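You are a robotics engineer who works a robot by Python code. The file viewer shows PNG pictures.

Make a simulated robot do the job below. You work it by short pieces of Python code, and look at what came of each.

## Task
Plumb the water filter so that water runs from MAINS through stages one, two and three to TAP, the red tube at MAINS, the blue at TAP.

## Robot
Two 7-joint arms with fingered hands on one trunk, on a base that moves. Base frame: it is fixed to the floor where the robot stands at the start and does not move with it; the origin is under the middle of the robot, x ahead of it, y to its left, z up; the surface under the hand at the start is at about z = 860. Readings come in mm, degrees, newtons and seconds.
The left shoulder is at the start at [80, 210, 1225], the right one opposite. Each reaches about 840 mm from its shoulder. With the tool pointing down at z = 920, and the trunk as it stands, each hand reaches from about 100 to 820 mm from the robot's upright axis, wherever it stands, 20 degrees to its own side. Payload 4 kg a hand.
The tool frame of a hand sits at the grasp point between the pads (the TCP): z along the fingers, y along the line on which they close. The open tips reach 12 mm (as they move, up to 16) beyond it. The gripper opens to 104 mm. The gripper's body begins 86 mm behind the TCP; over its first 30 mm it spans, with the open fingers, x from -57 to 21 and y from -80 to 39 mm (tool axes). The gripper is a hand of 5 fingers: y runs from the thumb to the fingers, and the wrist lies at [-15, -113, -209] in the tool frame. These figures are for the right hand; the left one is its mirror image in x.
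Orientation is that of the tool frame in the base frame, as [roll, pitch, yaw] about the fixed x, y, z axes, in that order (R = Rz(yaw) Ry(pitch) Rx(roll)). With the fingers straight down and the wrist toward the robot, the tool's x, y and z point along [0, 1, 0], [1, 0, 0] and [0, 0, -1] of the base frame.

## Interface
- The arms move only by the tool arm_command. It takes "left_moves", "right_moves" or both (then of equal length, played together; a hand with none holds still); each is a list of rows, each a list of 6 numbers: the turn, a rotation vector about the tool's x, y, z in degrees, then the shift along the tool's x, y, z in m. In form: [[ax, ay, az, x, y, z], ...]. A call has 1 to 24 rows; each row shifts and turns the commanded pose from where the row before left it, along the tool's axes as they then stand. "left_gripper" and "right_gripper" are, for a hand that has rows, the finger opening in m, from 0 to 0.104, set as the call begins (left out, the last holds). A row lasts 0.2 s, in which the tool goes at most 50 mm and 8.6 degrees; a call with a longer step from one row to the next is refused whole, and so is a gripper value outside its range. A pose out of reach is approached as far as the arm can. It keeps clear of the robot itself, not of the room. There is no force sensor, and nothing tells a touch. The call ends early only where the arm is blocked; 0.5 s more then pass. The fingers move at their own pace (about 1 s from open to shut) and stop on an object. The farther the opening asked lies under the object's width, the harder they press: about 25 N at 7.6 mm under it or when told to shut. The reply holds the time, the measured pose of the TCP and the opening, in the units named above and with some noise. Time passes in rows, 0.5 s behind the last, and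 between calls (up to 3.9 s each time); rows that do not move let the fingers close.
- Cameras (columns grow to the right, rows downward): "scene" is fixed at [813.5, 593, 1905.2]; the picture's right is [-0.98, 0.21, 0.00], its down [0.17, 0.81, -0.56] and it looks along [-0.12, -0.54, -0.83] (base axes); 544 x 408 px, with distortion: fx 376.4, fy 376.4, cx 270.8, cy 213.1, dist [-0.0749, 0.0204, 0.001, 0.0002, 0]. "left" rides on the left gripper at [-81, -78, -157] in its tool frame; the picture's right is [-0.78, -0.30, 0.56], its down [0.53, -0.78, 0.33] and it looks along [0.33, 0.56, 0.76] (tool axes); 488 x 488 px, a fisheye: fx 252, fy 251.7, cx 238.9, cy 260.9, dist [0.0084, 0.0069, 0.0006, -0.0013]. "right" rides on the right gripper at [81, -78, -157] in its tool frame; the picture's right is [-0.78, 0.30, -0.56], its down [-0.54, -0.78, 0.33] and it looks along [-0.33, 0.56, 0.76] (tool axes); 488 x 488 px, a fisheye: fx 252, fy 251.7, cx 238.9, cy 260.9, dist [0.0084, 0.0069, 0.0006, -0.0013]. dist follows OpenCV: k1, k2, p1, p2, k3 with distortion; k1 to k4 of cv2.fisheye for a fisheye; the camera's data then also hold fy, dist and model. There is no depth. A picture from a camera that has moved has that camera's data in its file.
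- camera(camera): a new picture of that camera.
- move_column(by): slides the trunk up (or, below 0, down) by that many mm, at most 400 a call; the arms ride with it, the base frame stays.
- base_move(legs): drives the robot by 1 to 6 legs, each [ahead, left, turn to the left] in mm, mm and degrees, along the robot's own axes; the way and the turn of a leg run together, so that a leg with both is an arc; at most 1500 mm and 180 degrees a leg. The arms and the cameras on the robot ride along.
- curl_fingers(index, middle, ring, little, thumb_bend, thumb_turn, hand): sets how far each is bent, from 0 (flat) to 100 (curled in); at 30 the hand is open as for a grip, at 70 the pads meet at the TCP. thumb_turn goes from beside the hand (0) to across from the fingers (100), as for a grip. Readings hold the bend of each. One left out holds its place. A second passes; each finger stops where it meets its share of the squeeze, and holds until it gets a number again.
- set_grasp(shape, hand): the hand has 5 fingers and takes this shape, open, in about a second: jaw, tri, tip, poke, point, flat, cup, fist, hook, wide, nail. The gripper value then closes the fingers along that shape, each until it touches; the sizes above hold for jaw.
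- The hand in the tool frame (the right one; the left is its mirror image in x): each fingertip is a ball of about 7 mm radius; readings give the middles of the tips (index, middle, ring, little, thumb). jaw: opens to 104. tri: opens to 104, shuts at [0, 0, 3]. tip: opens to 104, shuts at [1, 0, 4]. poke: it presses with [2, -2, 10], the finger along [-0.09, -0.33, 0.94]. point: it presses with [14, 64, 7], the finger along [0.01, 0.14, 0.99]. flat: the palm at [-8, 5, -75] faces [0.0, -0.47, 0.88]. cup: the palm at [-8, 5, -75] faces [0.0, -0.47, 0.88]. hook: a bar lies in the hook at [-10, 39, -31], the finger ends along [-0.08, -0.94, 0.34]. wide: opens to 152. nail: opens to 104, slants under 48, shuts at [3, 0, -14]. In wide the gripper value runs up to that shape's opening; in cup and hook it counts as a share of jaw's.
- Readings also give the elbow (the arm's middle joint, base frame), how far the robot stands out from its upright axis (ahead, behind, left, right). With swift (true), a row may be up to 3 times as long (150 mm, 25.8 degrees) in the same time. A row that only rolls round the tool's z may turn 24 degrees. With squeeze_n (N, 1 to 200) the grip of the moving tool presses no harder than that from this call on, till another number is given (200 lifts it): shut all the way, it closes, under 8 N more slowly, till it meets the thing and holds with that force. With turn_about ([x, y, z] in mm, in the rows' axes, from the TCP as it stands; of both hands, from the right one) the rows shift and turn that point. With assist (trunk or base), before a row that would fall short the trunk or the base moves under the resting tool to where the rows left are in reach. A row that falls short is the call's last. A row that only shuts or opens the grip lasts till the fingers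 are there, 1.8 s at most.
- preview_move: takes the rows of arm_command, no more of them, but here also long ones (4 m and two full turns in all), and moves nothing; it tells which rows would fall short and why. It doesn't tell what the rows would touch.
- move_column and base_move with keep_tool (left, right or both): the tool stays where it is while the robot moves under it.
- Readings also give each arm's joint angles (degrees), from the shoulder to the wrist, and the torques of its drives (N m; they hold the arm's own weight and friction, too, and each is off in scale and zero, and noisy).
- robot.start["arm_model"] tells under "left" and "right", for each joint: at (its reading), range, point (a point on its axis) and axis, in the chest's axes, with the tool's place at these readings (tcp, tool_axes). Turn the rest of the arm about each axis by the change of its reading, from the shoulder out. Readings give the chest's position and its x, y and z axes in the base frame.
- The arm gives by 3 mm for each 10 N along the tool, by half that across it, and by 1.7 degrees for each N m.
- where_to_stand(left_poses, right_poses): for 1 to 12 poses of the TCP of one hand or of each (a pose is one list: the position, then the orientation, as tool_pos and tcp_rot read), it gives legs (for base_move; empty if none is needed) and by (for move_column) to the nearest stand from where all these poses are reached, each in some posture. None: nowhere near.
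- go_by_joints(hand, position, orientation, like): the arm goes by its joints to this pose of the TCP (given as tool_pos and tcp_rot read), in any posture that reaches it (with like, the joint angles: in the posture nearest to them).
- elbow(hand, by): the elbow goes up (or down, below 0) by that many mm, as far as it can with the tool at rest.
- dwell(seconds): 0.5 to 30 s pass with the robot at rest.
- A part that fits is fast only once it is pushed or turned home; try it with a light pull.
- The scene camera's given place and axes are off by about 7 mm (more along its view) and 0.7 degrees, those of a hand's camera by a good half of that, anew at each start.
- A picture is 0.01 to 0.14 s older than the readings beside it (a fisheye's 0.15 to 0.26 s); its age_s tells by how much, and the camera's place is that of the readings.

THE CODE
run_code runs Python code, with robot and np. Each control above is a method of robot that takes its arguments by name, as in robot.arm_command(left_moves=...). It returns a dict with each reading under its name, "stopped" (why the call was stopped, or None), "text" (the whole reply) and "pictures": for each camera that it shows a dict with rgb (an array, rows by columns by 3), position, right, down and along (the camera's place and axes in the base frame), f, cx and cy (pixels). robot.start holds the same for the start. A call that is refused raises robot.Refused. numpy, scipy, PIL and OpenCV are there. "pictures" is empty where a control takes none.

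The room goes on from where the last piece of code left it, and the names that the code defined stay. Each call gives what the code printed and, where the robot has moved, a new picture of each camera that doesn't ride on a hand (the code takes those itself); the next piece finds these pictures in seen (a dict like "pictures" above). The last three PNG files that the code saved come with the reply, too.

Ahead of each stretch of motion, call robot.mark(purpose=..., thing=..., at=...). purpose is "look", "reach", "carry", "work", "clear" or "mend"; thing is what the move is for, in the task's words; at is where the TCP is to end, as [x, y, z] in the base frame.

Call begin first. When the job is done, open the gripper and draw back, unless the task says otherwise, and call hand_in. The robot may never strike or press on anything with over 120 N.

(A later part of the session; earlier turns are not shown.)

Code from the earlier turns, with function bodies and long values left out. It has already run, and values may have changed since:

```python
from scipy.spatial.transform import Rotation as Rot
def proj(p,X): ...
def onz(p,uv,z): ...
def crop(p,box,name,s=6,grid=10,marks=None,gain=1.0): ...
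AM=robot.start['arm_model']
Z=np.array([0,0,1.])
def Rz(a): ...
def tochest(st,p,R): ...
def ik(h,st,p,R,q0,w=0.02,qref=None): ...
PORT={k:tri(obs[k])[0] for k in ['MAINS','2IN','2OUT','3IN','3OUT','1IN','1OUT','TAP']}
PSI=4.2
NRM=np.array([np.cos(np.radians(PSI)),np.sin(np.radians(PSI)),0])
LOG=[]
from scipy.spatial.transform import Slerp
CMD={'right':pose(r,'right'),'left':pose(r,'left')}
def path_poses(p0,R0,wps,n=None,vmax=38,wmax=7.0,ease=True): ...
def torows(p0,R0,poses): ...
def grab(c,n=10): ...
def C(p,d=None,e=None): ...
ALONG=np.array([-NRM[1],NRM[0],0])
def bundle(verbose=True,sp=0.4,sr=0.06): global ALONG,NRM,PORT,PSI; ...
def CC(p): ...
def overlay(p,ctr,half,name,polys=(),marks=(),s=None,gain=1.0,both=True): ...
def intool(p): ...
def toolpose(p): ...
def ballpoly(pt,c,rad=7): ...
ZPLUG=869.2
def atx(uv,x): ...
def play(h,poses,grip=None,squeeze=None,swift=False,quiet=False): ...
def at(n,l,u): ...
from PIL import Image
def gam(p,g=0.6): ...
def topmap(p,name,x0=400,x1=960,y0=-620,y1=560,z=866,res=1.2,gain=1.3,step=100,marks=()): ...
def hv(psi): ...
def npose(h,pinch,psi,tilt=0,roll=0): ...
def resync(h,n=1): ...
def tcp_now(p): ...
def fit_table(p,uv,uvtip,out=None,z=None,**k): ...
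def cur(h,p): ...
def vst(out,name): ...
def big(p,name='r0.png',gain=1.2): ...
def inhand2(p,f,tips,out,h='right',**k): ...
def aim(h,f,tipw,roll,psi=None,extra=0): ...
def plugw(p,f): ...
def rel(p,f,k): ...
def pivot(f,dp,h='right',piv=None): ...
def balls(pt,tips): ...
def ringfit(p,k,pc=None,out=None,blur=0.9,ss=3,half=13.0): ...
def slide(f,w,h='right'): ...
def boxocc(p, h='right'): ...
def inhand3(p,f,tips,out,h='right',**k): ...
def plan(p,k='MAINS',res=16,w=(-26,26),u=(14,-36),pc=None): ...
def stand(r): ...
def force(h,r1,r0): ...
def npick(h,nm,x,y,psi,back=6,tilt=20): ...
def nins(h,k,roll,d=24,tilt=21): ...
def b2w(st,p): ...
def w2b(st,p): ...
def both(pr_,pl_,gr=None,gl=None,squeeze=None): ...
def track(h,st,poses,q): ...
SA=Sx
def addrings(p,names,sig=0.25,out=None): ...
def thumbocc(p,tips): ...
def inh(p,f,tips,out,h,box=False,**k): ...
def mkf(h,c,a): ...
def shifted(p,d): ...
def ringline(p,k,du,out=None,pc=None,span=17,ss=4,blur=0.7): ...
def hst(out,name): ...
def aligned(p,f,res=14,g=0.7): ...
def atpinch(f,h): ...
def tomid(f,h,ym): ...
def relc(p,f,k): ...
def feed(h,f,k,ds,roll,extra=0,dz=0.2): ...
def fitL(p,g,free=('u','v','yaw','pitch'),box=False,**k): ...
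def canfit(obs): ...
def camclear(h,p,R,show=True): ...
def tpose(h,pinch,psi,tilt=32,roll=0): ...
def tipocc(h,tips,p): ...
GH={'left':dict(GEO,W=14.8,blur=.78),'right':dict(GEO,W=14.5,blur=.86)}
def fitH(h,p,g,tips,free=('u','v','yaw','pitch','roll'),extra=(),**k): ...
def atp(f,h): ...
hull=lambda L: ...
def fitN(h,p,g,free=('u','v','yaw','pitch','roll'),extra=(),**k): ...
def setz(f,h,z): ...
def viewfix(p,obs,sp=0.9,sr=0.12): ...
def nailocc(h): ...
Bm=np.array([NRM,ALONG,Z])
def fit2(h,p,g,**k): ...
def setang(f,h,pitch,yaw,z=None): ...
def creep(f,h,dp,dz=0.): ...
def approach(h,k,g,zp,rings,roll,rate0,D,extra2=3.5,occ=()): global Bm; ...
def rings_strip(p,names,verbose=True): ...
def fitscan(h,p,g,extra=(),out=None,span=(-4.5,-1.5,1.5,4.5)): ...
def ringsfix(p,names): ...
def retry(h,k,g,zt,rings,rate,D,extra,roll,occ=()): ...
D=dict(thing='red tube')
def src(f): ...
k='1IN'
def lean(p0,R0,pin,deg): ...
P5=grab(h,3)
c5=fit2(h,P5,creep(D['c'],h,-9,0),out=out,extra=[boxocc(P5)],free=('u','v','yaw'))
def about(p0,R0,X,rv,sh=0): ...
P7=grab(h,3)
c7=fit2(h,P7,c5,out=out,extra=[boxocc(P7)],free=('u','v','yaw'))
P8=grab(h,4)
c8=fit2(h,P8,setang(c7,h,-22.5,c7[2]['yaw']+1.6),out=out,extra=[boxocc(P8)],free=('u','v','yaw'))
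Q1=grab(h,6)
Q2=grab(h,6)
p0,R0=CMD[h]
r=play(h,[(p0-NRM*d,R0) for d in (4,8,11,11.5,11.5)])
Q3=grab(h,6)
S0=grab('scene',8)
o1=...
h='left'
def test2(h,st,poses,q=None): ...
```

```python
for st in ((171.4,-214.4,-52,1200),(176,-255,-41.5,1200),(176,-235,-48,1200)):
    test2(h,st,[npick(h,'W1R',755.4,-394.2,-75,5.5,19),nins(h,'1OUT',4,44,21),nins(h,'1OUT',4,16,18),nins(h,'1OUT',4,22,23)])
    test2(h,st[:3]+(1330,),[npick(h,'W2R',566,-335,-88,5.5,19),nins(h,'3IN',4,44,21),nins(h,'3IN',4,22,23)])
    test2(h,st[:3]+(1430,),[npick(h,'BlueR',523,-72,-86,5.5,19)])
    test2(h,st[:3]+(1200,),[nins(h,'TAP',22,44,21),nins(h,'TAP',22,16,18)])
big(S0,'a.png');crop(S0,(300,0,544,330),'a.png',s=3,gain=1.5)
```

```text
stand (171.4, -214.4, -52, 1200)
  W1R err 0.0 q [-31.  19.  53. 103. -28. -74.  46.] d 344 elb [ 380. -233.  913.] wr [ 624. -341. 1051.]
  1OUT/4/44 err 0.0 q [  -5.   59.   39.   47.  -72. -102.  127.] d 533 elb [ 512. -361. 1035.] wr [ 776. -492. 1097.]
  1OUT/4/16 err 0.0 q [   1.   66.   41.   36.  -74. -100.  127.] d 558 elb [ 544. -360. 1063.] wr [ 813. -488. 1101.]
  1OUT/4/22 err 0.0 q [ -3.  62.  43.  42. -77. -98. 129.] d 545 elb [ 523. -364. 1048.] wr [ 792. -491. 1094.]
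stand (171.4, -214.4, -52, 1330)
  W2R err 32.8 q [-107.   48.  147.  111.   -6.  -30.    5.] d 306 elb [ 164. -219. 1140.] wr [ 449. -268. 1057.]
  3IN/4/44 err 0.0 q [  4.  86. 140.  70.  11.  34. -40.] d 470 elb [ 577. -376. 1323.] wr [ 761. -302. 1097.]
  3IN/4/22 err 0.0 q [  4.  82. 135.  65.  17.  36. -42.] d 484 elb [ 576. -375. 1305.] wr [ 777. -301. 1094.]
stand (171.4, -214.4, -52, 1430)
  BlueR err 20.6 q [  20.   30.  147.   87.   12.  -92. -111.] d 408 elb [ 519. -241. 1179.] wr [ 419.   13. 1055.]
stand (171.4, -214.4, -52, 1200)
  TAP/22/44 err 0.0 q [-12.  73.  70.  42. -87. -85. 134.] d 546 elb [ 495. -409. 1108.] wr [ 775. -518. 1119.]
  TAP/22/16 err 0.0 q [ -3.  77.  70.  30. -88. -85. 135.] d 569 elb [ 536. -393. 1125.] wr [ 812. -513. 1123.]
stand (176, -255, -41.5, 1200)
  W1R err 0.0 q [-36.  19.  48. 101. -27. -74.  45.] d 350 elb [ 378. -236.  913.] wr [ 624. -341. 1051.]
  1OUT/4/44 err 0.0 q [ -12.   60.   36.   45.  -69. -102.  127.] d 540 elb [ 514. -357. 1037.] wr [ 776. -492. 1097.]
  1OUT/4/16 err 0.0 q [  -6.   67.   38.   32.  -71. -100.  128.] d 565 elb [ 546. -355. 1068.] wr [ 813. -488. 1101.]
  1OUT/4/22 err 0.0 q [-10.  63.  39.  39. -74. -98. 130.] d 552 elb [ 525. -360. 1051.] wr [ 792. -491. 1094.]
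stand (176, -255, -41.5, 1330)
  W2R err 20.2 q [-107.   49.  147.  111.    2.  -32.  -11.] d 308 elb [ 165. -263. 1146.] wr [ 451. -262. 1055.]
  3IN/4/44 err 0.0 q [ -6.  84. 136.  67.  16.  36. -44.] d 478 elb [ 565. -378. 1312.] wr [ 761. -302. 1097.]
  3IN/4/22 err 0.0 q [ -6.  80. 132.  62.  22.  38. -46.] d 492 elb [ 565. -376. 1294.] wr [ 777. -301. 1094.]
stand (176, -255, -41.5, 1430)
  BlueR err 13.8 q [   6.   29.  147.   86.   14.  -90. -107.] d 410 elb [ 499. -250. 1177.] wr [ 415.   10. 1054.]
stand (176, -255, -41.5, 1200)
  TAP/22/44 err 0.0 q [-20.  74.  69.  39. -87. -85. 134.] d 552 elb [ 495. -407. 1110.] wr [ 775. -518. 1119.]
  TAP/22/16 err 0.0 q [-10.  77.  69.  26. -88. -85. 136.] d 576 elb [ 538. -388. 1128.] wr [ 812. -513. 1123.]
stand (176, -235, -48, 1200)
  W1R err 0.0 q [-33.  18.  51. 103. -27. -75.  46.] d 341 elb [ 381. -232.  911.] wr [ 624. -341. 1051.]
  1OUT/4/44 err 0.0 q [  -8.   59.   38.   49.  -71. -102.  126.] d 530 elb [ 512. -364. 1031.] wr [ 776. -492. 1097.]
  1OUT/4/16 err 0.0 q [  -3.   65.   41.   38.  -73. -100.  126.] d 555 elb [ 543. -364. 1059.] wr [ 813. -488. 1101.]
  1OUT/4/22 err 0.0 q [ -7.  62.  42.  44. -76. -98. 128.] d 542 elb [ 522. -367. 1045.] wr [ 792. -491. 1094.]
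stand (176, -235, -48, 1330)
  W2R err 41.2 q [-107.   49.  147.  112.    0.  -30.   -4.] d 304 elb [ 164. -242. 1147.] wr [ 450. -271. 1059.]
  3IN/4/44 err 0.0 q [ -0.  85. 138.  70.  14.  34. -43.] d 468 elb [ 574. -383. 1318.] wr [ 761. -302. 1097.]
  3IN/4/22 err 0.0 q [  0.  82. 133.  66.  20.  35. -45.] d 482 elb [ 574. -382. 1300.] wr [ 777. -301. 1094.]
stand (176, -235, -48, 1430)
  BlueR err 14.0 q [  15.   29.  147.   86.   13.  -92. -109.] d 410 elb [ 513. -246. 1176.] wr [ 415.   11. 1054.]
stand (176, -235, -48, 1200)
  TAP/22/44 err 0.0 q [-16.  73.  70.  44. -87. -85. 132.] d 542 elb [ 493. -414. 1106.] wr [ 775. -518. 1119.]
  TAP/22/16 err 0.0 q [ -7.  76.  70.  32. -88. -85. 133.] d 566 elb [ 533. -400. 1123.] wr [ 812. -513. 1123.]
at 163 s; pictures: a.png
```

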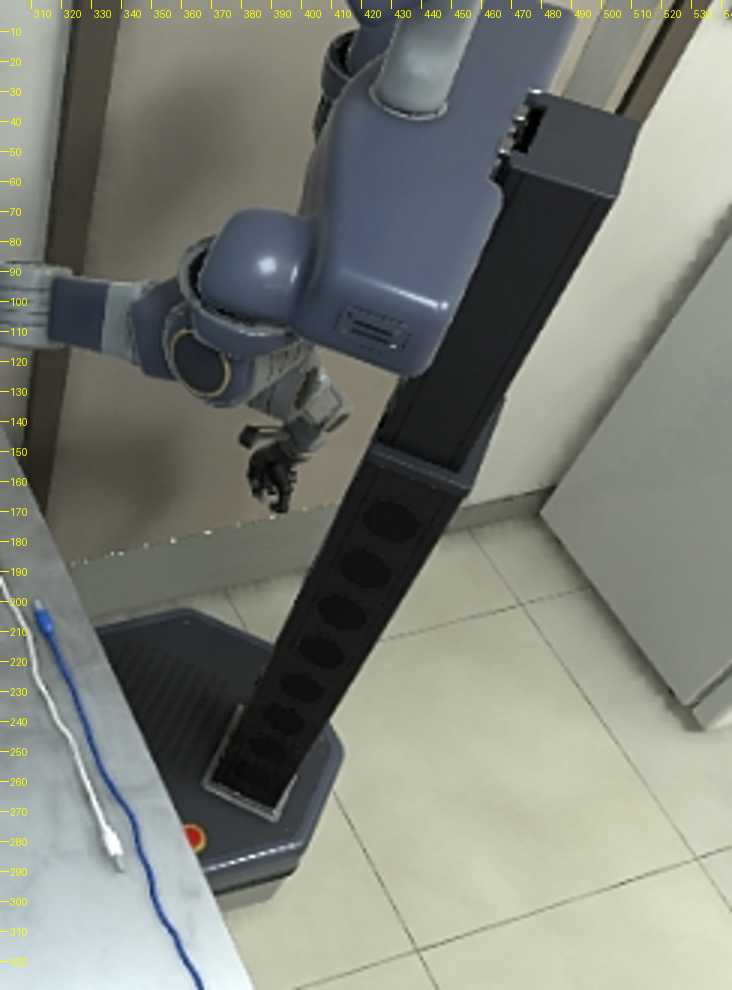

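```python
def seatfit(p,k,gap=0,roll=0,free=('u','v'),occl=None,out=None,off=1.5,verbose=True):
    pc=C(p);X=PORT[k]+NRM*(off-11-gap)
    face=proj(pc,np.array([PORT[k]+NRM*(off+a)+ALONG*b+Z*zz for a,b,zz in ((1.0,-30,9),(1.0,30,9),(1,30,70),(40,30,70),(40,-30,70),(1,-30,70))]))
    G=dict(GH[p['cam']],Ls=max(gap,0.3))
    c,Rp,s=fitq(pc,X,(PSI,0,roll),free=free,occl=[face]+list(occl or []),G=G,out=out,nit=9,verbose=verbose)
    o=pc['position'];c=o+(c-o)*(X[2]-o[2])/(c[2]-o[2]);print('  seat',k,'(in,left)',(Bm@(c-X))[:2].round(2),'roll',round(s['roll'],1),'yaw',round(s['yaw']-PSI,1))
    return proj(pc,c),X,s
out=[]
seatfit(Q1,'1IN',gap=4.5,roll=-4,free=('u','v','roll','yaw'),out=out)
def fingocc(p,h):
    r=[x for x in LOG if x['t']<=p.get('t',1e9)][-1];pt=intool(p);ix=np.array(r[h+'_fingertips'][0]);th=np.array(r[h+'_fingertips'][4])
    return [hull([ballpoly(pt,th,8.5),ballpoly(pt,th+[0,-16,-5],9)]),hull([ballpoly(pt,ix,8.5),ballpoly(pt,ix+[0,18,-3],9)])]
seatfit(Q3,'1IN',roll=-4,free=('u','v','roll','yaw'),out=out,occl=fingocc(Q3,'left'))
seatfit(Q2,'1IN',roll=-4,free=('u','v','roll','yaw'),out=out,occl=fingocc(Q3,'left'))
vst(out,'a.png')
print('bias Q1',toolpose(Q1)[0]-(CMD['left'][0]+11.5*NRM-Bm.T@np.array([13.5,-1,-1.5])),'Q3',toolpose(Q3)[0]-CMD['left'][0])
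```

```text
fit {'u': (0.43, 0.04), 'v': (-0.19, 0.02), 'roll': (-0.82, 0.43), 'yaw': (4.16, 0.11)} rms 6.67 it 8 c [ 874.3 -322.9  910.9]
  seat 1IN (in,left) [0.4 0.2] roll -0.8 yaw -0.3
 fit {'u': (0.38, 0.08), 'v': (-0.6, 0.02), 'roll': (-2.58, 0.39), 'yaw': (4.65, 0.19)} rms 5.92 it 8 c [ 878.7 -322.2  911. ]
  seat 1IN (in,left) [0.4 0.7] roll -2.6 yaw 0.2
 fit {'u': (-0.01, 0.16), 'v': (0.39, 0.09), 'roll': (-0.28, 1.03), 'yaw': (4.68, 0.35)} rms 8.95 it 8 c [ 878.3 -323.1  910.6]
  seat 1IN (in,left) [-0.  -0.4] roll -0.3 yaw 0.2
bias Q1 [-1.1 -0.4  0.5] Q3 [ 2.   0.5 -0.8]
at 163 s; pictures: a.png
```

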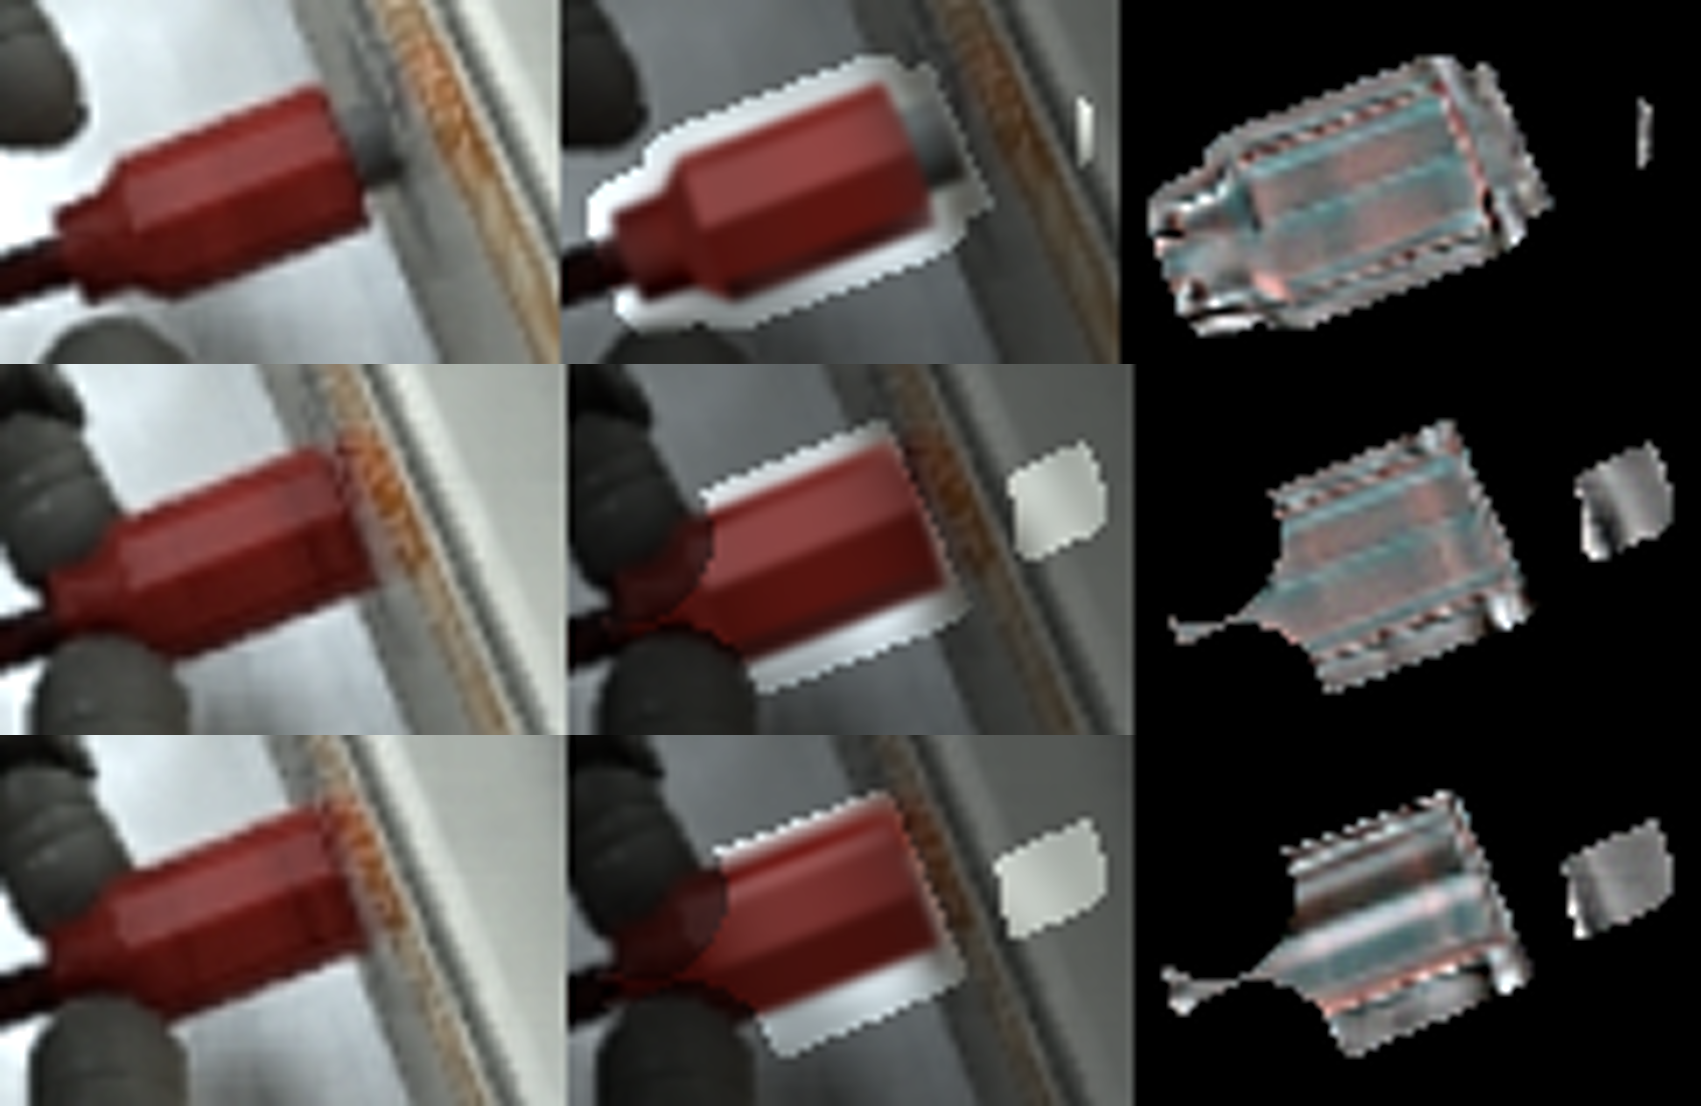

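```python
for st in ((171.4,-214.4,-41.5),(171.4,-214.4,-47),(150,-190,-35)):
    for tz in (1150,1250,1330,1430):
        print('--',st,tz)
        for ps in ([npick(h,'W2R',566,-335,-88,5.5,20)],[npick(h,'BlueR',523,-72,-86,5.5,20)],[nins(h,'1OUT',2,22,17)],[nins(h,'TAP',22,20,20)]):
            best=None
            for q0 in (LOG[-1]['left_joint angles'],[-37,29,48,97,-34,-76,44],[-60,0,20,120,0,-70,30],[0,20,90,110,0,-80,-40]):
                q,e,pts=ik(h,st+(tz,),ps[0][1],ps[0][2],q0)
                if best is None or e<best[1]-0.1: best=(q,e,pts)
            q,e,pts=best;print('  ',ps[0][0],'e %.0f'%e,q.round(),'d %.0f'%np.linalg.norm(pts[5]-pts[1]),'elb',pts[3].round())
```

```text
-- (171.4, -214.4, -41.5) 1150
   W2R e 0 [-88.  80. 120. 135. -30. -45. -19.] d 194 elb [ 165. -324. 1110.]
   BlueR e 0 [ 42. -42.  51. 142.  64. -82. -17.] d 157 elb [ 160. -124.  934.]
   1OUT/2/22 e 0 [  -6.   81.   57.   14.  -93. -102.  135.] d 591 elb [ 557. -334. 1093.]
   TAP/22/20 e 0 [ -5.  85.  57.   8. -80. -90. 148.] d 596 elb [ 561. -335. 1113.]
-- (171.4, -214.4, -41.5) 1250
   W2R e 0 [-86.  71. 138. 121.  -4. -36. -32.] d 260 elb [ 184. -328. 1165.]
   BlueR e 0 [ 30. -55.  35. 127.  61. -48. -21.] d 234 elb [ 116.  -66. 1092.]
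   1OUT/2/22 e 35 [  1.  77.  43.   2. -77. -94. 149.] d 599 elb [ 581. -303. 1167.]
   TAP/22/20 e 25 [ -1.  78.  47.   2. -70. -81. 155.] d 599 elb [ 572. -315. 1175.]
-- (171.4, -214.4, -41.5) 1330
   W2R e 0 [-86.  61. 145. 107.  11. -30. -39.] d 326 elb [ 197. -314. 1198.]
   BlueR e 16 [-12. -66.  23. 111.   9.  -8.  54.] d 305 elb [ 194.  114. 1224.]
   1OUT/2/22 e 144 [  6.  76.  35.   2. -71. -85. 160.] d 599 elb [ 595. -283. 1241.]
   TAP/22/20 e 109 [  3.  74.  54.   2. -81. -73. 164.] d 599 elb [ 581. -296. 1235.]
-- (171.4, -214.4, -41.5) 1430
   W2R e 0 [-88.  46. 147.  85.  28. -20. -47.] d 415 elb [ 215. -276. 1235.]
   BlueR e 0 [-11. -53.  21.  89. -25.   1.  81.] d 399 elb [ 209.   87. 1264.]
   1OUT/2/22 e 286 [ 13.  73.  41.   2. -83. -79. 172.] d 599 elb [ 611. -253. 1329.]
   TAP/22/20 e 263 [  9.  73.  42.   2. -78. -64. 172.] d 599 elb [ 599. -271. 1329.]
-- (171.4, -214.4, -47) 1150
   W2R e 0 [-85.  79. 124. 138. -25. -46. -21.] d 176 elb [ 168. -336. 1106.]
   BlueR e 0 [  52.  -37.   56.  140. -112.   90.  158.] d 170 elb [ 193. -158.  916.]
   1OUT/2/22 e 0 [  -7.   78.   65.   29. -100.  -99.  127.] d 571 elb [ 537. -372. 1082.]
   TAP/22/20 e 0 [ -7.  81.  66.  26. -87. -90. 138.] d 576 elb [ 535. -377. 1098.]
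-- (171.4, -214.4, -47) 1250
   W2R e 0 [-83.  70. 142. 124.   2. -38. -34.] d 247 elb [ 185. -338. 1160.]
   BlueR e 8 [   3.   38.  147.  125.   15. -115.  -91.] d 243 elb [ 513. -271. 1023.]
   1OUT/2/22 e 0 [ -0.  70.  57.  16. -90. -93. 139.] d 588 elb [ 555. -343. 1140.]
   TAP/22/20 e 0 [ -2.  73.  61.  15. -81. -82. 147.] d 589 elb [ 550. -353. 1155.]
-- (171.4, -214.4, -47) 1330
   W2R e 0 [-32. -28.  10. 109. -30. -56.  91.] d 315 elb [ 344.   30. 1075.]
   BlueR e 6 [  25.   45.  147.  110.   -1. -106. -116.] d 312 elb [ 582. -220. 1130.]
   1OUT/2/22 e 63 [  9.  70.  36.   2. -71. -86. 154.] d 599 elb [ 589. -307. 1215.]
   TAP/22/20 e 36 [  5.  71.  47.   2. -72. -73. 158.] d 599 elb [ 577. -322. 1218.]
-- (171.4, -214.4, -47) 1430
   W2R e 0 [-28. -23.   7.  87. -41. -41. 104.] d 407 elb [ 339.    5. 1162.]
   BlueR e 0 [ -4. -55.  22.  88. -34.   5.  89.] d 405 elb [ 210.   67. 1271.]
   1OUT/2/22 e 207 [ 14.  70.  32.   2. -73. -77. 168.] d 599 elb [ 604. -285. 1311.]
   TAP/22/20 e 272 [ 13.  74.  32.   2. -68. -60. 172.] d 599 elb [ 609. -292. 1332.]
-- (150, -190, -35) 1150
   W2R e 0 [-99.  36.  94. 124. -38. -74.  28.] d 244 elb [ 196. -174.  908.]
   BlueR e 0 [ -30.   48.  136.  145.   10. -114.  -66.] d 141 elb [ 420. -279.  962.]
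   1OUT/2/22 e 231 [  4.  99.  39.   2. -70. -98. 159.] d 599 elb [ 582. -227. 1181.]
   TAP/22/20 e 214 [ -0.  98.  39.   2. -62. -84. 163.] d 599 elb [ 570. -244. 1178.]
-- (150, -190, -35) 1250
   W2R e 0 [-88.  67. 127. 113. -21. -35. -16.] d 300 elb [ 167. -287. 1144.]
   BlueR e 0 [ 17. -49.  26. 129.  40. -46.  -1.] d 224 elb [ 104.    4. 1067.]
   1OUT/2/22 e 272 [  6.  90.  44.   2. -78. -92. 167.] d 599 elb [ 589. -219. 1236.]
   TAP/22/20 e 223 [ -1.  89.  37.   2. -63. -76. 167.] d 599 elb [ 569. -247. 1232.]
-- (150, -190, -35) 1330
   W2R e 0 [-88.  57. 133.  99.  -9. -27. -19.] d 358 elb [ 180. -270. 1179.]
   BlueR e 0 [-14. -55.  23. 113.  15. -21.  40.] d 298 elb [ 158.  127. 1174.]
   1OUT/2/22 e 325 [  8.  85.  42.   2. -80. -86. 172.] d 599 elb [ 592. -210. 1292.]
   TAP/22/20 e 290 [  0.  86.  35.   2. -66. -69. 171.] d 599 elb [ 573. -239. 1292.]
-- (150, -190, -35) 1430
   W2R e 0 [-91.  41. 133.  78.  -4. -16. -11.] d 441 elb [ 200. -221. 1214.]
   BlueR e 0 [-20. -46.  20.  91. -15.  -8.  70.] d 393 elb [ 198.  124. 1235.]
   1OUT/2/22 e 390 [  6.  83.  30.   2. -74. -76. 172.] d 599 elb [ 587. -215. 1377.]
   TAP/22/20 e 387 [  5.  81.  38.   2. -79. -66. 172.] d 599 elb [ 582. -220. 1370.]
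at 163 s; pictures: none, as the robot has not moved
```

```python
pc=CC(S0)
for z in (150,200,250,300):
    pts=[onz(pc,uv,z) for uv in ((331,209),(361,202.5),(391,218),(411,243),(413.5,252),(399,286),(370,294))]
    print(z,[tuple((Rz(-41.5).T@(p_-np.array([171.4,-214.4,0])))[:2].round().astype(int).tolist()) for p_ in pts])
for r in LOG:
    if r.get('stopped'): print(r['t'],r['stopped'],r['robot x, y, heading'])
print(sorted(set(tuple(np.round(r['robot x, y, heading'])) for r in LOG)))
print(robot.start['stands out'])
Image.fromarray(SA['rgb']).resize((1088,816),Image.LANCZOS).save('a.png')
```

```text
150 [(238, -180), (106, -308), (-81, -294), (-231, -195), (-260, -149), (-257, 74), (-144, 186)]
200 [(229, -146), (102, -270), (-80, -256), (-226, -160), (-254, -115), (-251, 101), (-142, 210)]
250 [(221, -112), (97, -232), (-80, -218), (-221, -125), (-249, -82), (-245, 128), (-139, 234)]
300 [(213, -77), (93, -194), (-79, -181), (-216, -91), (-243, -48), (-240, 156), (-137, 258)]
[(np.float64(4.0), np.float64(-3.0), np.float64(0.0)), (np.float64(136.0), np.float64(131.0), np.float64(10.0)), (np.float64(136.0), np.float64(132.0), np.float64(10.0)), (np.float64(151.0), np.float64(120.0), np.float64(26.0)), (np.float64(171.0), np.float64(-214.0), np.float64(-42.0)), (np.float64(172.0), np.float64(-214.0), np.float64(-42.0))]
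[671.0, 270.0, 294.0, 527.0]
at 163 s; pictures: a.png
```

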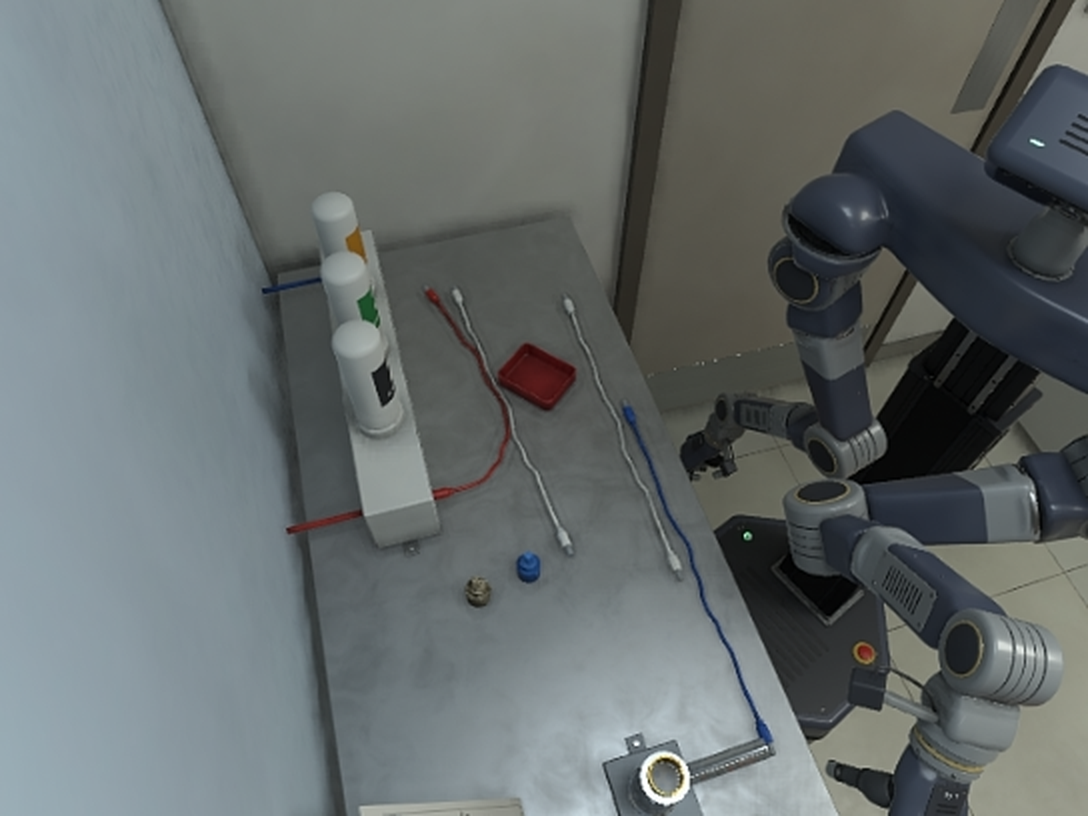

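```python
for kk in ('1OUT','TAP','3IN'): PORT[kk]=PORT[kk]+1.5*NRM
h='left';p0,R0=CMD[h]
cW=np.array([755.4,-394.2,ZPLUG]);yW=-75.3
def pickpose(h,c,yaw,tilt=21,back=5.0,up=0): return npose(h,np.array([c[0],c[1],ZPLUG+2.8+up])-back*hv(yaw),yaw,tilt)
hov=pickpose(h,cW,yW,up=36)
B0=np.array([171.4,-214.4,0]);TH=-7.5
pre=about(hov[0],hov[1],B0,Z*-TH)
print(pre[0],hov[0])
mid=(p0+np.array([-22,0,42]),Rot.from_rotvec(Z*np.radians(-6)).as_matrix()@R0)
rel_=[(p0+NRM*2.5,R0),(p0+NRM*2.5,R0),(p0+NRM*1+Z*7,R0)]
pp=path_poses(*rel_[-1],[mid,((mid[0]+pre[0])/2+Z*14,Slerp([0,1],Rot.from_matrix([mid[1],pre[1]]))(0.5).as_matrix()),pre])
print(len(pp));print([p.round().tolist() for p,R in pp])
pv=robot.preview_move(left_moves=torows(p0,R0,rel_+pp));print(pv['text'][:600])
q=track(h,(171.4,-214.4,-41.5,1225),pp,np.array(LOG[-1]['left_joint angles']))
test2(h,(171.4,-214.4,-49,1225),[npick(h,'W1R',755.4,-394.2,-75,5,21),nins(h,'1OUT',2,44,21),nins(h,'1OUT',2,22,16),nins(h,'1OUT',2,16,22)],q)
```

```text
[ 773.6 -314.2  893.8] [ 755.4 -391.9  893.8]
13
[[854.0, -322.0, 916.0], [841.0, -322.0, 937.0], [831.0, -322.0, 937.0], [824.0, -321.0, 936.0], [818.0, -320.0, 934.0], [813.0, -319.0, 932.0], [807.0, -318.0, 930.0], [800.0, -317.0, 926.0], [794.0, -317.0, 920.0], [787.0, -316.0, 913.0], [781.0, -315.0, 904.0], [776.0, -314.0, 897.0], [774.0, -314.0, 894.0]]
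every row is in reach
left fingertips at the last pose, as now bent (base frame): [[780.0, -312.0, 909.0], [760.0, -291.0, 947.0], [750.0, -275.0, 946.0], [745.0, -263.0, 947.0], [760.0, -319.0, 910.0]]
0 [ 854. -322.  916.] e 0 [-21.  64.  64.  50. -96. -86. 121.] elb [ 474. -352. 1087.] wr [ 763. -435. 1105.]
3 [ 824. -321.  936.] e 0 [-34.  59.  68.  73. -90. -78.  97.] elb [ 413. -357. 1065.] wr [ 704. -405. 1124.]
6 [ 807. -318.  930.] e 0 [-42.  53.  72.  88. -76. -68.  72.] elb [ 377. -343. 1040.] wr [ 666. -358. 1118.]
9 [ 787. -316.  913.] e 0 [-47.  44.  77.  98. -54. -64.  46.] elb [ 356. -314. 1008.] wr [ 642. -308. 1102.]
12 [ 774. -314.  894.] e 0 [-48.  37.  79. 102. -36. -65.  30.] elb [ 352. -284.  983.] wr [ 635. -275. 1084.]
stand (171.4, -214.4, -49, 1225)
  W1R err 0.0 q [-50.  33.  82.  98. -34. -60.  33.] d 362 elb [ 335. -289.  972.] wr [ 623. -335. 1048.]
  1OUT/2/44 err 0.0 q [ -9.  64.  53.  38. -85. -96. 132.] d 555 elb [ 508. -366. 1084.] wr [ 778. -498. 1093.]
  1OUT/2/22 err 0.0 q [ -1.  70.  54.  24. -86. -96. 133.] d 579 elb [ 549. -356. 1113.] wr [ 816. -494. 1100.]
  1OUT/2/16 err 0.0 q [ -3.  68.  53.  28. -88. -93. 136.] d 572 elb [ 536. -359. 1101.] wr [ 803. -496. 1092.]
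at 163 s; pictures: scene
```

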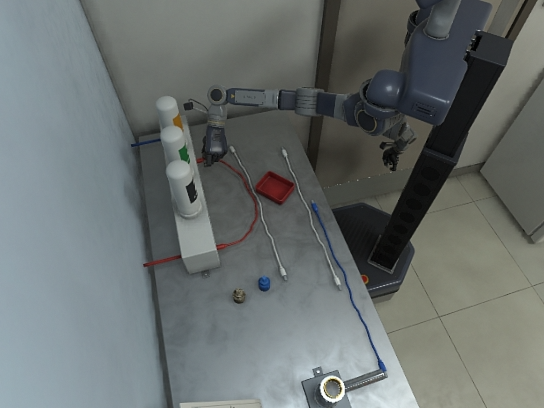

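```python
hov=pickpose(h,cW,yW,up=70);pre=about(hov[0],hov[1],B0,Z*-TH)
pp=path_poses(*rel_[-1],[mid,pre])
print(len(pp),[p.round().tolist() for p,R in pp])
robot.mark(purpose='clear',thing='red tube: let go of the seated plug',at=mid[0].round().tolist())
r=play(h,rel_+pp[:2],grip=22,quiet=True) if False else None
r=play(h,rel_+pp,grip=22)
robot.mark(purpose='reach',thing='first white tube: its right plug',at=hov[0].round().tolist())
r=robot.base_move(legs=[[0,0,TH]]);LOG.append(r);print(r['stopped'],r['robot x, y, heading'],r['left_tool_pos'],r['left_tcp_rot'])
H1=grab(h,4);print(toolpose(H1)[0],hov[0])
pc=CC(H1);out=[]
cH,yH=fit_table(H1,proj(pc,cW),proj(pc,cW+26*hv(yW)),out=out);print(cH,yH)
big(H1,'a.png');Image.fromarray(out[0]).save('b.png')
```

```text
13 [[855.0, -322.0, 915.0], [841.0, -322.0, 937.0], [829.0, -322.0, 937.0], [819.0, -322.0, 937.0], [809.0, -322.0, 937.0], [801.0, -321.0, 936.0], [793.0, -320.0, 936.0], [786.0, -319.0, 935.0], [781.0, -318.0, 934.0], [777.0, -317.0, 932.0], [775.0, -316.0, 930.0], [774.0, -315.0, 929.0], [774.0, -314.0, 928.0]]
t 166.7 pos [ 770.6 -317.4  928.8] err [-3.  -3.2  1. ] roterr [-0.22, 0.01, 0.06] open 23.1
 tips [-3.4, 18.6, -14.0] [-3.1, -18.7, -15.0] q [-44.9, 41.6, 75.6, 106.0, -38.6, -69.9, 25.7] tq [0.31, 9.65, -5.08, 3.34, 0.25, 1.24, 0.0]
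None [164.9, -219.2, -48.9] [752.8, -397.2, 929.5] [-180.0, 20.9, 104.7]
[ 752.7 -396.2  928.7] [ 755.4 -391.9  927.8]
 fit {'u': (-1.88, 0.16), 'v': (1.24, 0.1), 'yaw': (-71.2, 0.47)} rms 6.19 it 9 c [ 753.7 -392.7  869. ]
[ 753.7 -392.7  869.2] -71.19650736285311
at 168 s; pictures: scene, a.png, b.png
```

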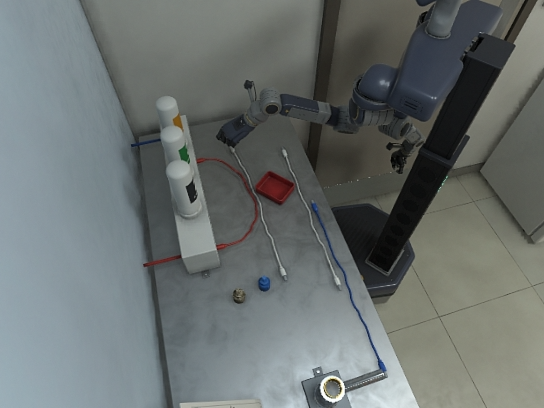

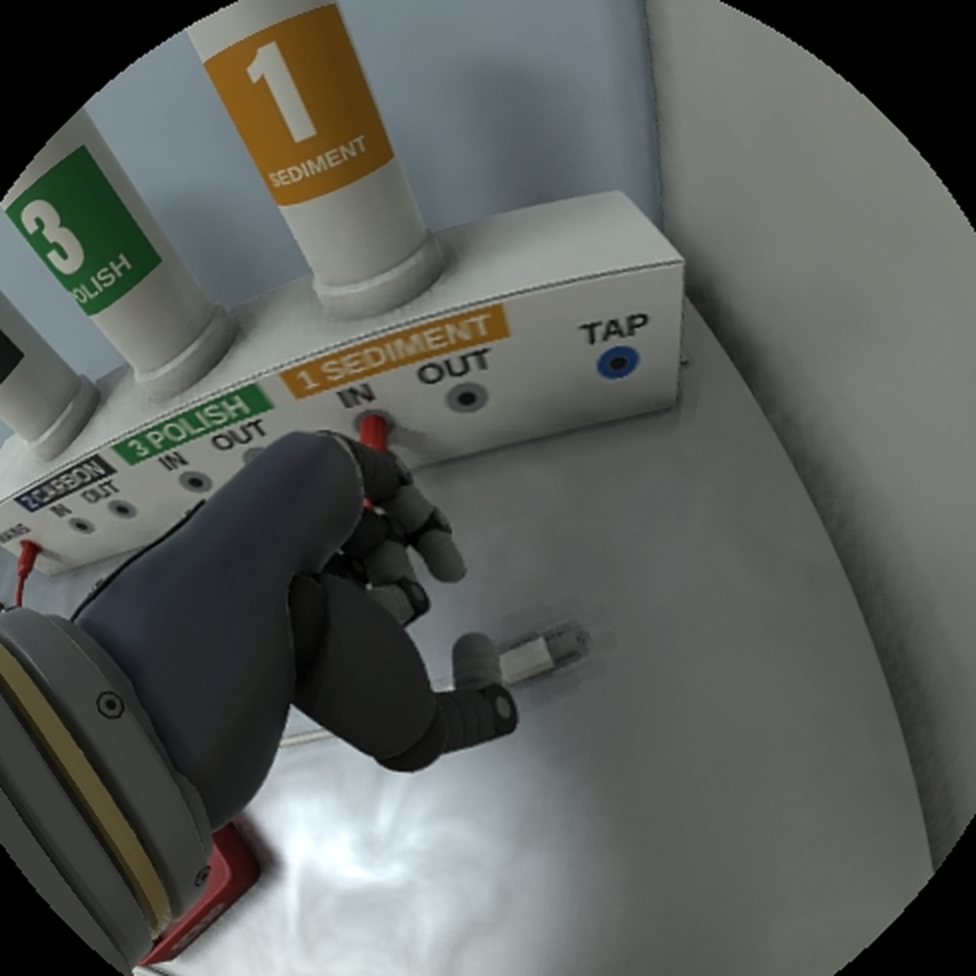

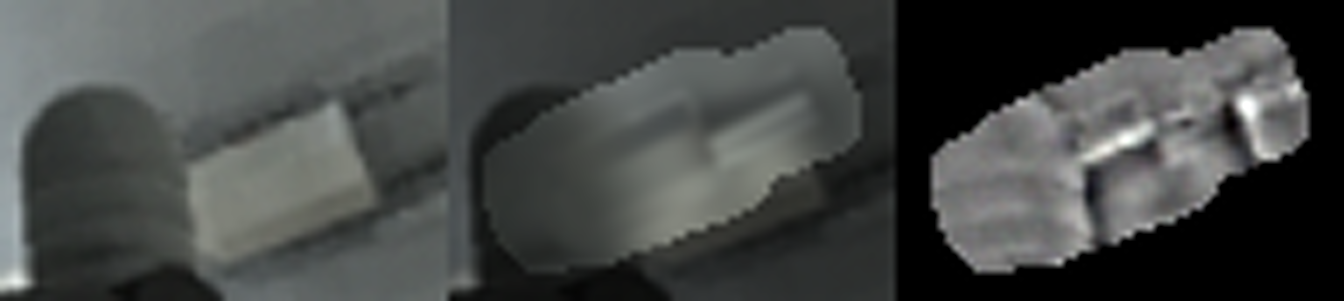

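```python
H2=grab(h,8);print(toolpose(H2)[0],np.abs(H2['rgb'].astype(float)-H1['rgb']).mean())
pc=C(H2)
names=['TAP','1OUT','1IN','3IN','2OUT','2IN']
overlay(H2,(244,260),110,'a.png',marks=[proj(pc,PORT[q]) for q in names]+[proj(pc,cW),proj(pc,cW+26*hv(yW)),proj(pc,cW+11*hv(yW))],s=4,gain=1.3,both=False)
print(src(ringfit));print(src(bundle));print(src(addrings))
print(LOG[-1]['text'][:1200]);print(LOG[-2]['chest position'],LOG[-2]['robot x, y, heading'])
```

```text
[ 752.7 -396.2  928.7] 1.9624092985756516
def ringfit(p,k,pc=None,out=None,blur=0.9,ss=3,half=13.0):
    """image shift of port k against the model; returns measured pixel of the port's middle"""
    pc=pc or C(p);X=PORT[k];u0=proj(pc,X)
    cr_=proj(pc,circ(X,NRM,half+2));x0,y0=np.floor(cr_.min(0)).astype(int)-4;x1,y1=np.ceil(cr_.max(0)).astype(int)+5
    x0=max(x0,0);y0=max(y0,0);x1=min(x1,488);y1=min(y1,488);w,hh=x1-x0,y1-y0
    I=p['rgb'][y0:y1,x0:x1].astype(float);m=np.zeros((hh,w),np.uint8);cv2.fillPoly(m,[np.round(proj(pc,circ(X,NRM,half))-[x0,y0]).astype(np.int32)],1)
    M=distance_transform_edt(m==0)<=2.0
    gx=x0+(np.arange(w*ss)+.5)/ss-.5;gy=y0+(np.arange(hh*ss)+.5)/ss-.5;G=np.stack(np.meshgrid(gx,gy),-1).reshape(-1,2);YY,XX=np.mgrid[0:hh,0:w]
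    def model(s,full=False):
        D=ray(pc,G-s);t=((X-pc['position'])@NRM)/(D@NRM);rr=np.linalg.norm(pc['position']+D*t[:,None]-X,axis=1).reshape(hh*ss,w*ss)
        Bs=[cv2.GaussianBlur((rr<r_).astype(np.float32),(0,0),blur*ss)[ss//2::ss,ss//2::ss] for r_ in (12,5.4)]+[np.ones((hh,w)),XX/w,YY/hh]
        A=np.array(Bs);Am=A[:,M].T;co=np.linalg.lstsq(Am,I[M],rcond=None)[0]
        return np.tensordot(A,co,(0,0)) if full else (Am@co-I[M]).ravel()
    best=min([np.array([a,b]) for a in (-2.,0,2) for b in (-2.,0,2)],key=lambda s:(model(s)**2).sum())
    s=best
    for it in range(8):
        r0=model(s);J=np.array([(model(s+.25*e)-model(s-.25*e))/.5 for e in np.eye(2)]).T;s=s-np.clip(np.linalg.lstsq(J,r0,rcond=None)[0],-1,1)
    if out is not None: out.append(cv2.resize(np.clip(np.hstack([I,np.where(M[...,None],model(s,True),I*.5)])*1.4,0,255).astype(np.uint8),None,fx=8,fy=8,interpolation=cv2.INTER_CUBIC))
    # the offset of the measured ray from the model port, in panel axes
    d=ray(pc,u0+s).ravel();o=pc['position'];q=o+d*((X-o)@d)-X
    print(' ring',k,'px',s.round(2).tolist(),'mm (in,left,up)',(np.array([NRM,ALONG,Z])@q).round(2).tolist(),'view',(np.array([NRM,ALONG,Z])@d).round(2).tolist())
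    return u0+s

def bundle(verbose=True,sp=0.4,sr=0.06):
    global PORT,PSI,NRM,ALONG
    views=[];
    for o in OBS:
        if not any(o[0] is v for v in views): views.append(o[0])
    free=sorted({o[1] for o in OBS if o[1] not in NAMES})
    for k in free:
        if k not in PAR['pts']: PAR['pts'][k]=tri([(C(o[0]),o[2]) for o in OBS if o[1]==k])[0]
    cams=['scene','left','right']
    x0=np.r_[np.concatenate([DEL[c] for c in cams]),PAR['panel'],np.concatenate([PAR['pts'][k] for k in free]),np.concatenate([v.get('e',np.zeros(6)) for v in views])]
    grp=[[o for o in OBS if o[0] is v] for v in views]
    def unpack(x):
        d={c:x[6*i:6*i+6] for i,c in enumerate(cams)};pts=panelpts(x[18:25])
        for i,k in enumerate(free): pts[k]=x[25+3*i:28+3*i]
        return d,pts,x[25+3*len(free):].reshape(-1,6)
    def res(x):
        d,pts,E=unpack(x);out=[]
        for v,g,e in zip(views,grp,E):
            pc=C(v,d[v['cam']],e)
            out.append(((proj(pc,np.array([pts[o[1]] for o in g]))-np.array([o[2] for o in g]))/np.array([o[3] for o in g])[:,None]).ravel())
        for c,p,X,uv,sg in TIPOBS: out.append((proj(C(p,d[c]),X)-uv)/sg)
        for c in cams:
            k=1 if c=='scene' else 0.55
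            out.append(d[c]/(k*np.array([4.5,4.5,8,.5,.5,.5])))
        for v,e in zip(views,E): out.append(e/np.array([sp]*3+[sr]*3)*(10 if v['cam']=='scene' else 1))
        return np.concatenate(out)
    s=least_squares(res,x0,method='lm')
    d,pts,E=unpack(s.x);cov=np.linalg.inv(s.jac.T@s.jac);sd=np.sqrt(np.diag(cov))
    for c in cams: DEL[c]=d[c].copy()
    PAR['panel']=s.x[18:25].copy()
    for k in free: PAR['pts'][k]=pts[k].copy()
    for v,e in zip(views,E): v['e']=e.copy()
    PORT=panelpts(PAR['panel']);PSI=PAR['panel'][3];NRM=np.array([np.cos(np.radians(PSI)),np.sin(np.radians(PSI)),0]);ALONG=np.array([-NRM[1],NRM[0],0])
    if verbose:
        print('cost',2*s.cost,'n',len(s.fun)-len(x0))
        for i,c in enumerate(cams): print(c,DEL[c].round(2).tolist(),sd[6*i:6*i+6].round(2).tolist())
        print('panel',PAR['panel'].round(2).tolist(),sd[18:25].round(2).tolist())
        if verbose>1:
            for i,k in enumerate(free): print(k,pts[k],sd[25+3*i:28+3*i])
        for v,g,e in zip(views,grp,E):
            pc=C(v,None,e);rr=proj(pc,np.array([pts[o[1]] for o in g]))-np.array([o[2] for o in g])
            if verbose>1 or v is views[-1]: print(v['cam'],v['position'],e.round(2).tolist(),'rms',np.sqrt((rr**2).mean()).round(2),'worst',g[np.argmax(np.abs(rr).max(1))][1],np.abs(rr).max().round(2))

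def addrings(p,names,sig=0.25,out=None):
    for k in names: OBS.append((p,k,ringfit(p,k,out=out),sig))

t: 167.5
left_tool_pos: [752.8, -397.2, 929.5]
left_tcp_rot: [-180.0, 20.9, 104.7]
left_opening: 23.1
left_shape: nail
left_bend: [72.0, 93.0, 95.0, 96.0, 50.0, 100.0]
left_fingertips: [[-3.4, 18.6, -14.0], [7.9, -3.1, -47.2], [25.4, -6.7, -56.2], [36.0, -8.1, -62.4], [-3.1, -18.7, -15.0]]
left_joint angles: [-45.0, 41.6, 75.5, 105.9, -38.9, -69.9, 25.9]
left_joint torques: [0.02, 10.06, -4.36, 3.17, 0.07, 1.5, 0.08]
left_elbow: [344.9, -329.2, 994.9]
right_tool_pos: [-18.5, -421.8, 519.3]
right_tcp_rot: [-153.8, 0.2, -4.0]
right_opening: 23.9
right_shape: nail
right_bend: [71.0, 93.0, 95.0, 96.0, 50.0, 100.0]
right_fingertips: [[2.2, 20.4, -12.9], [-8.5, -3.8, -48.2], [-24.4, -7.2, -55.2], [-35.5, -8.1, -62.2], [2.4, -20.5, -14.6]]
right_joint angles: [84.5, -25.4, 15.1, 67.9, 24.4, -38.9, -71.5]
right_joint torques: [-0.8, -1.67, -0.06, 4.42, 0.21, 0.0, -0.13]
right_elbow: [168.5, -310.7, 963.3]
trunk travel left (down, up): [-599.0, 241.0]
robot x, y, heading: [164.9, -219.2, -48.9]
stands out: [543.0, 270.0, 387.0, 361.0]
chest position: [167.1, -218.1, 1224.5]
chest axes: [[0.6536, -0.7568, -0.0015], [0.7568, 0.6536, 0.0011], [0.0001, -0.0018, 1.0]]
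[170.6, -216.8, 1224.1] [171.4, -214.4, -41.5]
at 168 s; pictures: a.png
```

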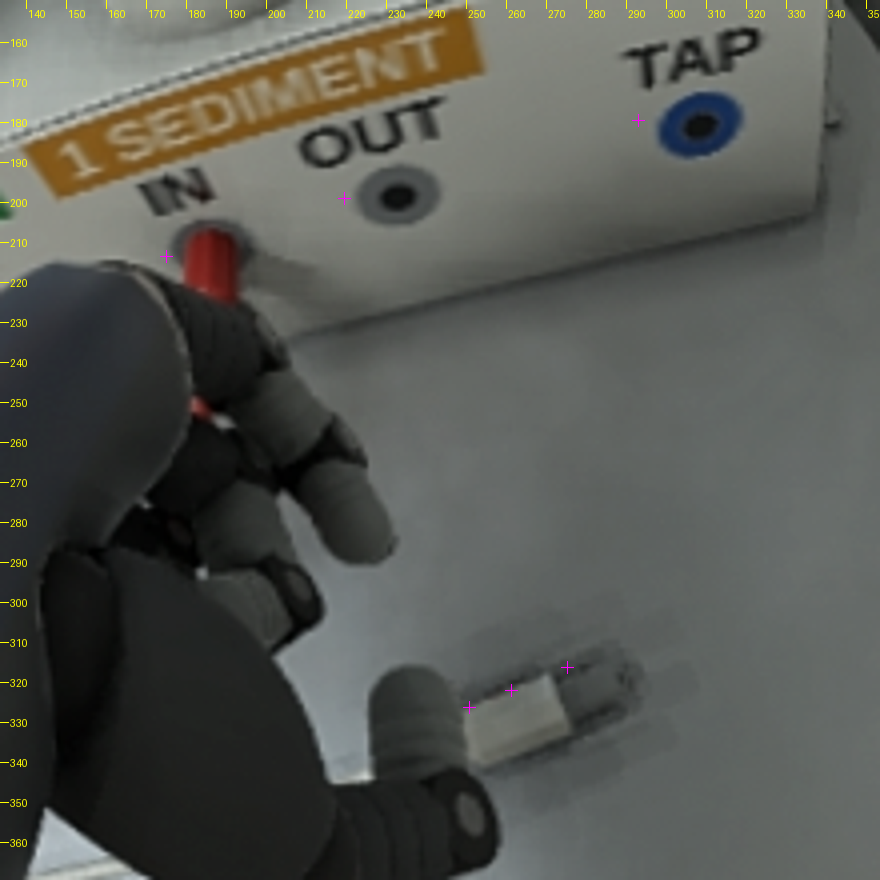

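```python
r=robot.dwell(seconds=0.5);LOG.append(r);print(r['t'],r['robot x, y, heading'],r['left_tool_pos'],r['left_tcp_rot'])
H2=grab(h,8);print(toolpose(H2)[0])
pc=C(H2)
overlay(H2,(244,260),110,'a.png',marks=[proj(pc,PORT[q]) for q in names]+[proj(pc,cW),proj(pc,cW+26*hv(yW)),proj(pc,cW+11*hv(yW))],s=4,gain=1.3,both=False)
ob=[(q,ringfit(H2,q),0.3) for q in ('TAP','1OUT','3IN','2OUT','2IN')]
```

```text
168.0 [164.9, -219.2, -48.9] [752.8, -395.5, 928.7] [-179.9, 21.0, 104.7]
[ 753.9 -393.8  928.4]
 ring TAP px [-1.03, 0.37] mm (in,left,up) [0.05, 1.22, -0.23] view [0.73, -0.16, -0.66]
 ring 1OUT px [-1.32, 0.37] mm (in,left,up) [-0.16, 1.55, 0.16] view [0.73, 0.14, -0.66]
 ring 3IN px [-1.61, 0.19] mm (in,left,up) [-0.68, 1.76, 1.38] view [0.58, 0.63, -0.52]
 ring 2OUT px [-1.39, -0.71] mm (in,left,up) [0.29, 1.17, 2.23] view [0.5, 0.74, -0.45]
 ring 2IN px [-1.34, -0.72] mm (in,left,up) [0.3, 1.09, 2.42] view [0.46, 0.79, -0.41]
at 168 s; pictures: scene, a.png
```

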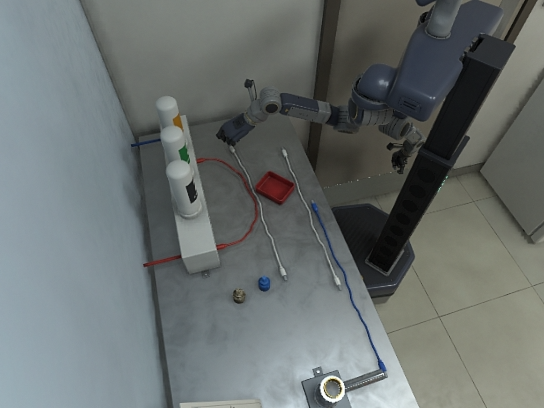

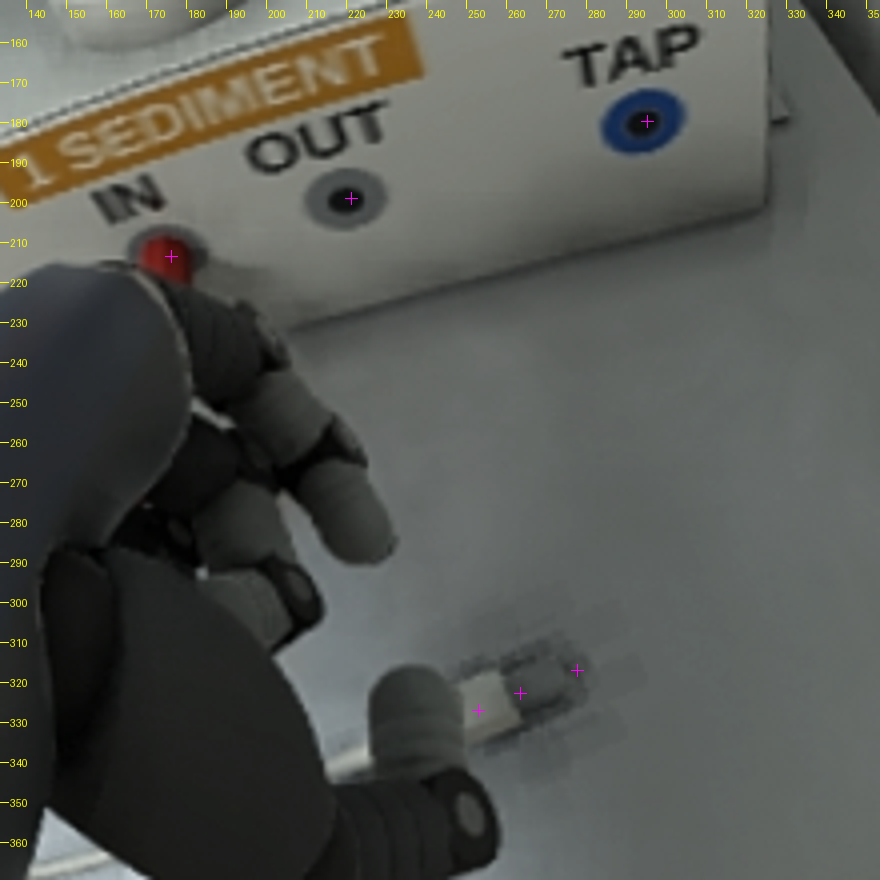

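```python
viewfix(H2,ob,sp=1.0,sr=0.15);CMD[h]=toolpose(H2);print(CMD[h][0])
tg=pickpose(h,cW,yW,up=0)
p0,R0=CMD[h];print(tg[0])
robot.mark(purpose='reach',thing='first white tube: its right plug',at=tg[0].round().tolist())
sl=Slerp([0,1],Rot.from_matrix([R0,tg[1]]))
poses=[]
for u,v in ((.3,.1),(.7,.35),(1,.62),(1,.83),(1,.95),(1,1.0),(1,1.0)):
    p=p0+(tg[0]-p0)*np.array([u,u,v]);poses.append((p,sl(u).as_matrix()))
r=play(h,poses)
G1=grab(h,6);print(toolpose(G1)[0]-CMD[h][0])
overlay(G1,(240,305),45,'a.png',marks=[proj(C(G1),cW),proj(C(G1),cW+26*hv(yW))],s=6,gain=1.6)
```

```text
view e [0.43, -0.65, -0.31, -0.29, -0.01, 0.07] res 1.6
[ 754.3 -395.3  927.9]
[ 755.4 -391.9  857.8]
t 169.8 pos [ 753.1 -392.8  859. ] err [-2.3 -0.9  1.2] roterr [0.53, -0.05, -0.03] open 23.1
 tips [-3.4, 18.6, -14.0] [-3.1, -18.7, -15.0] q [-49.9, 33.0, 82.5, 99.4, -33.4, -60.3, 31.8] tq [-0.02, 8.22, -3.76, 4.5, 0.09, 1.3, -0.01]
[-0.7  2.8  0.1]
at 170 s; pictures: scene, a.png
```

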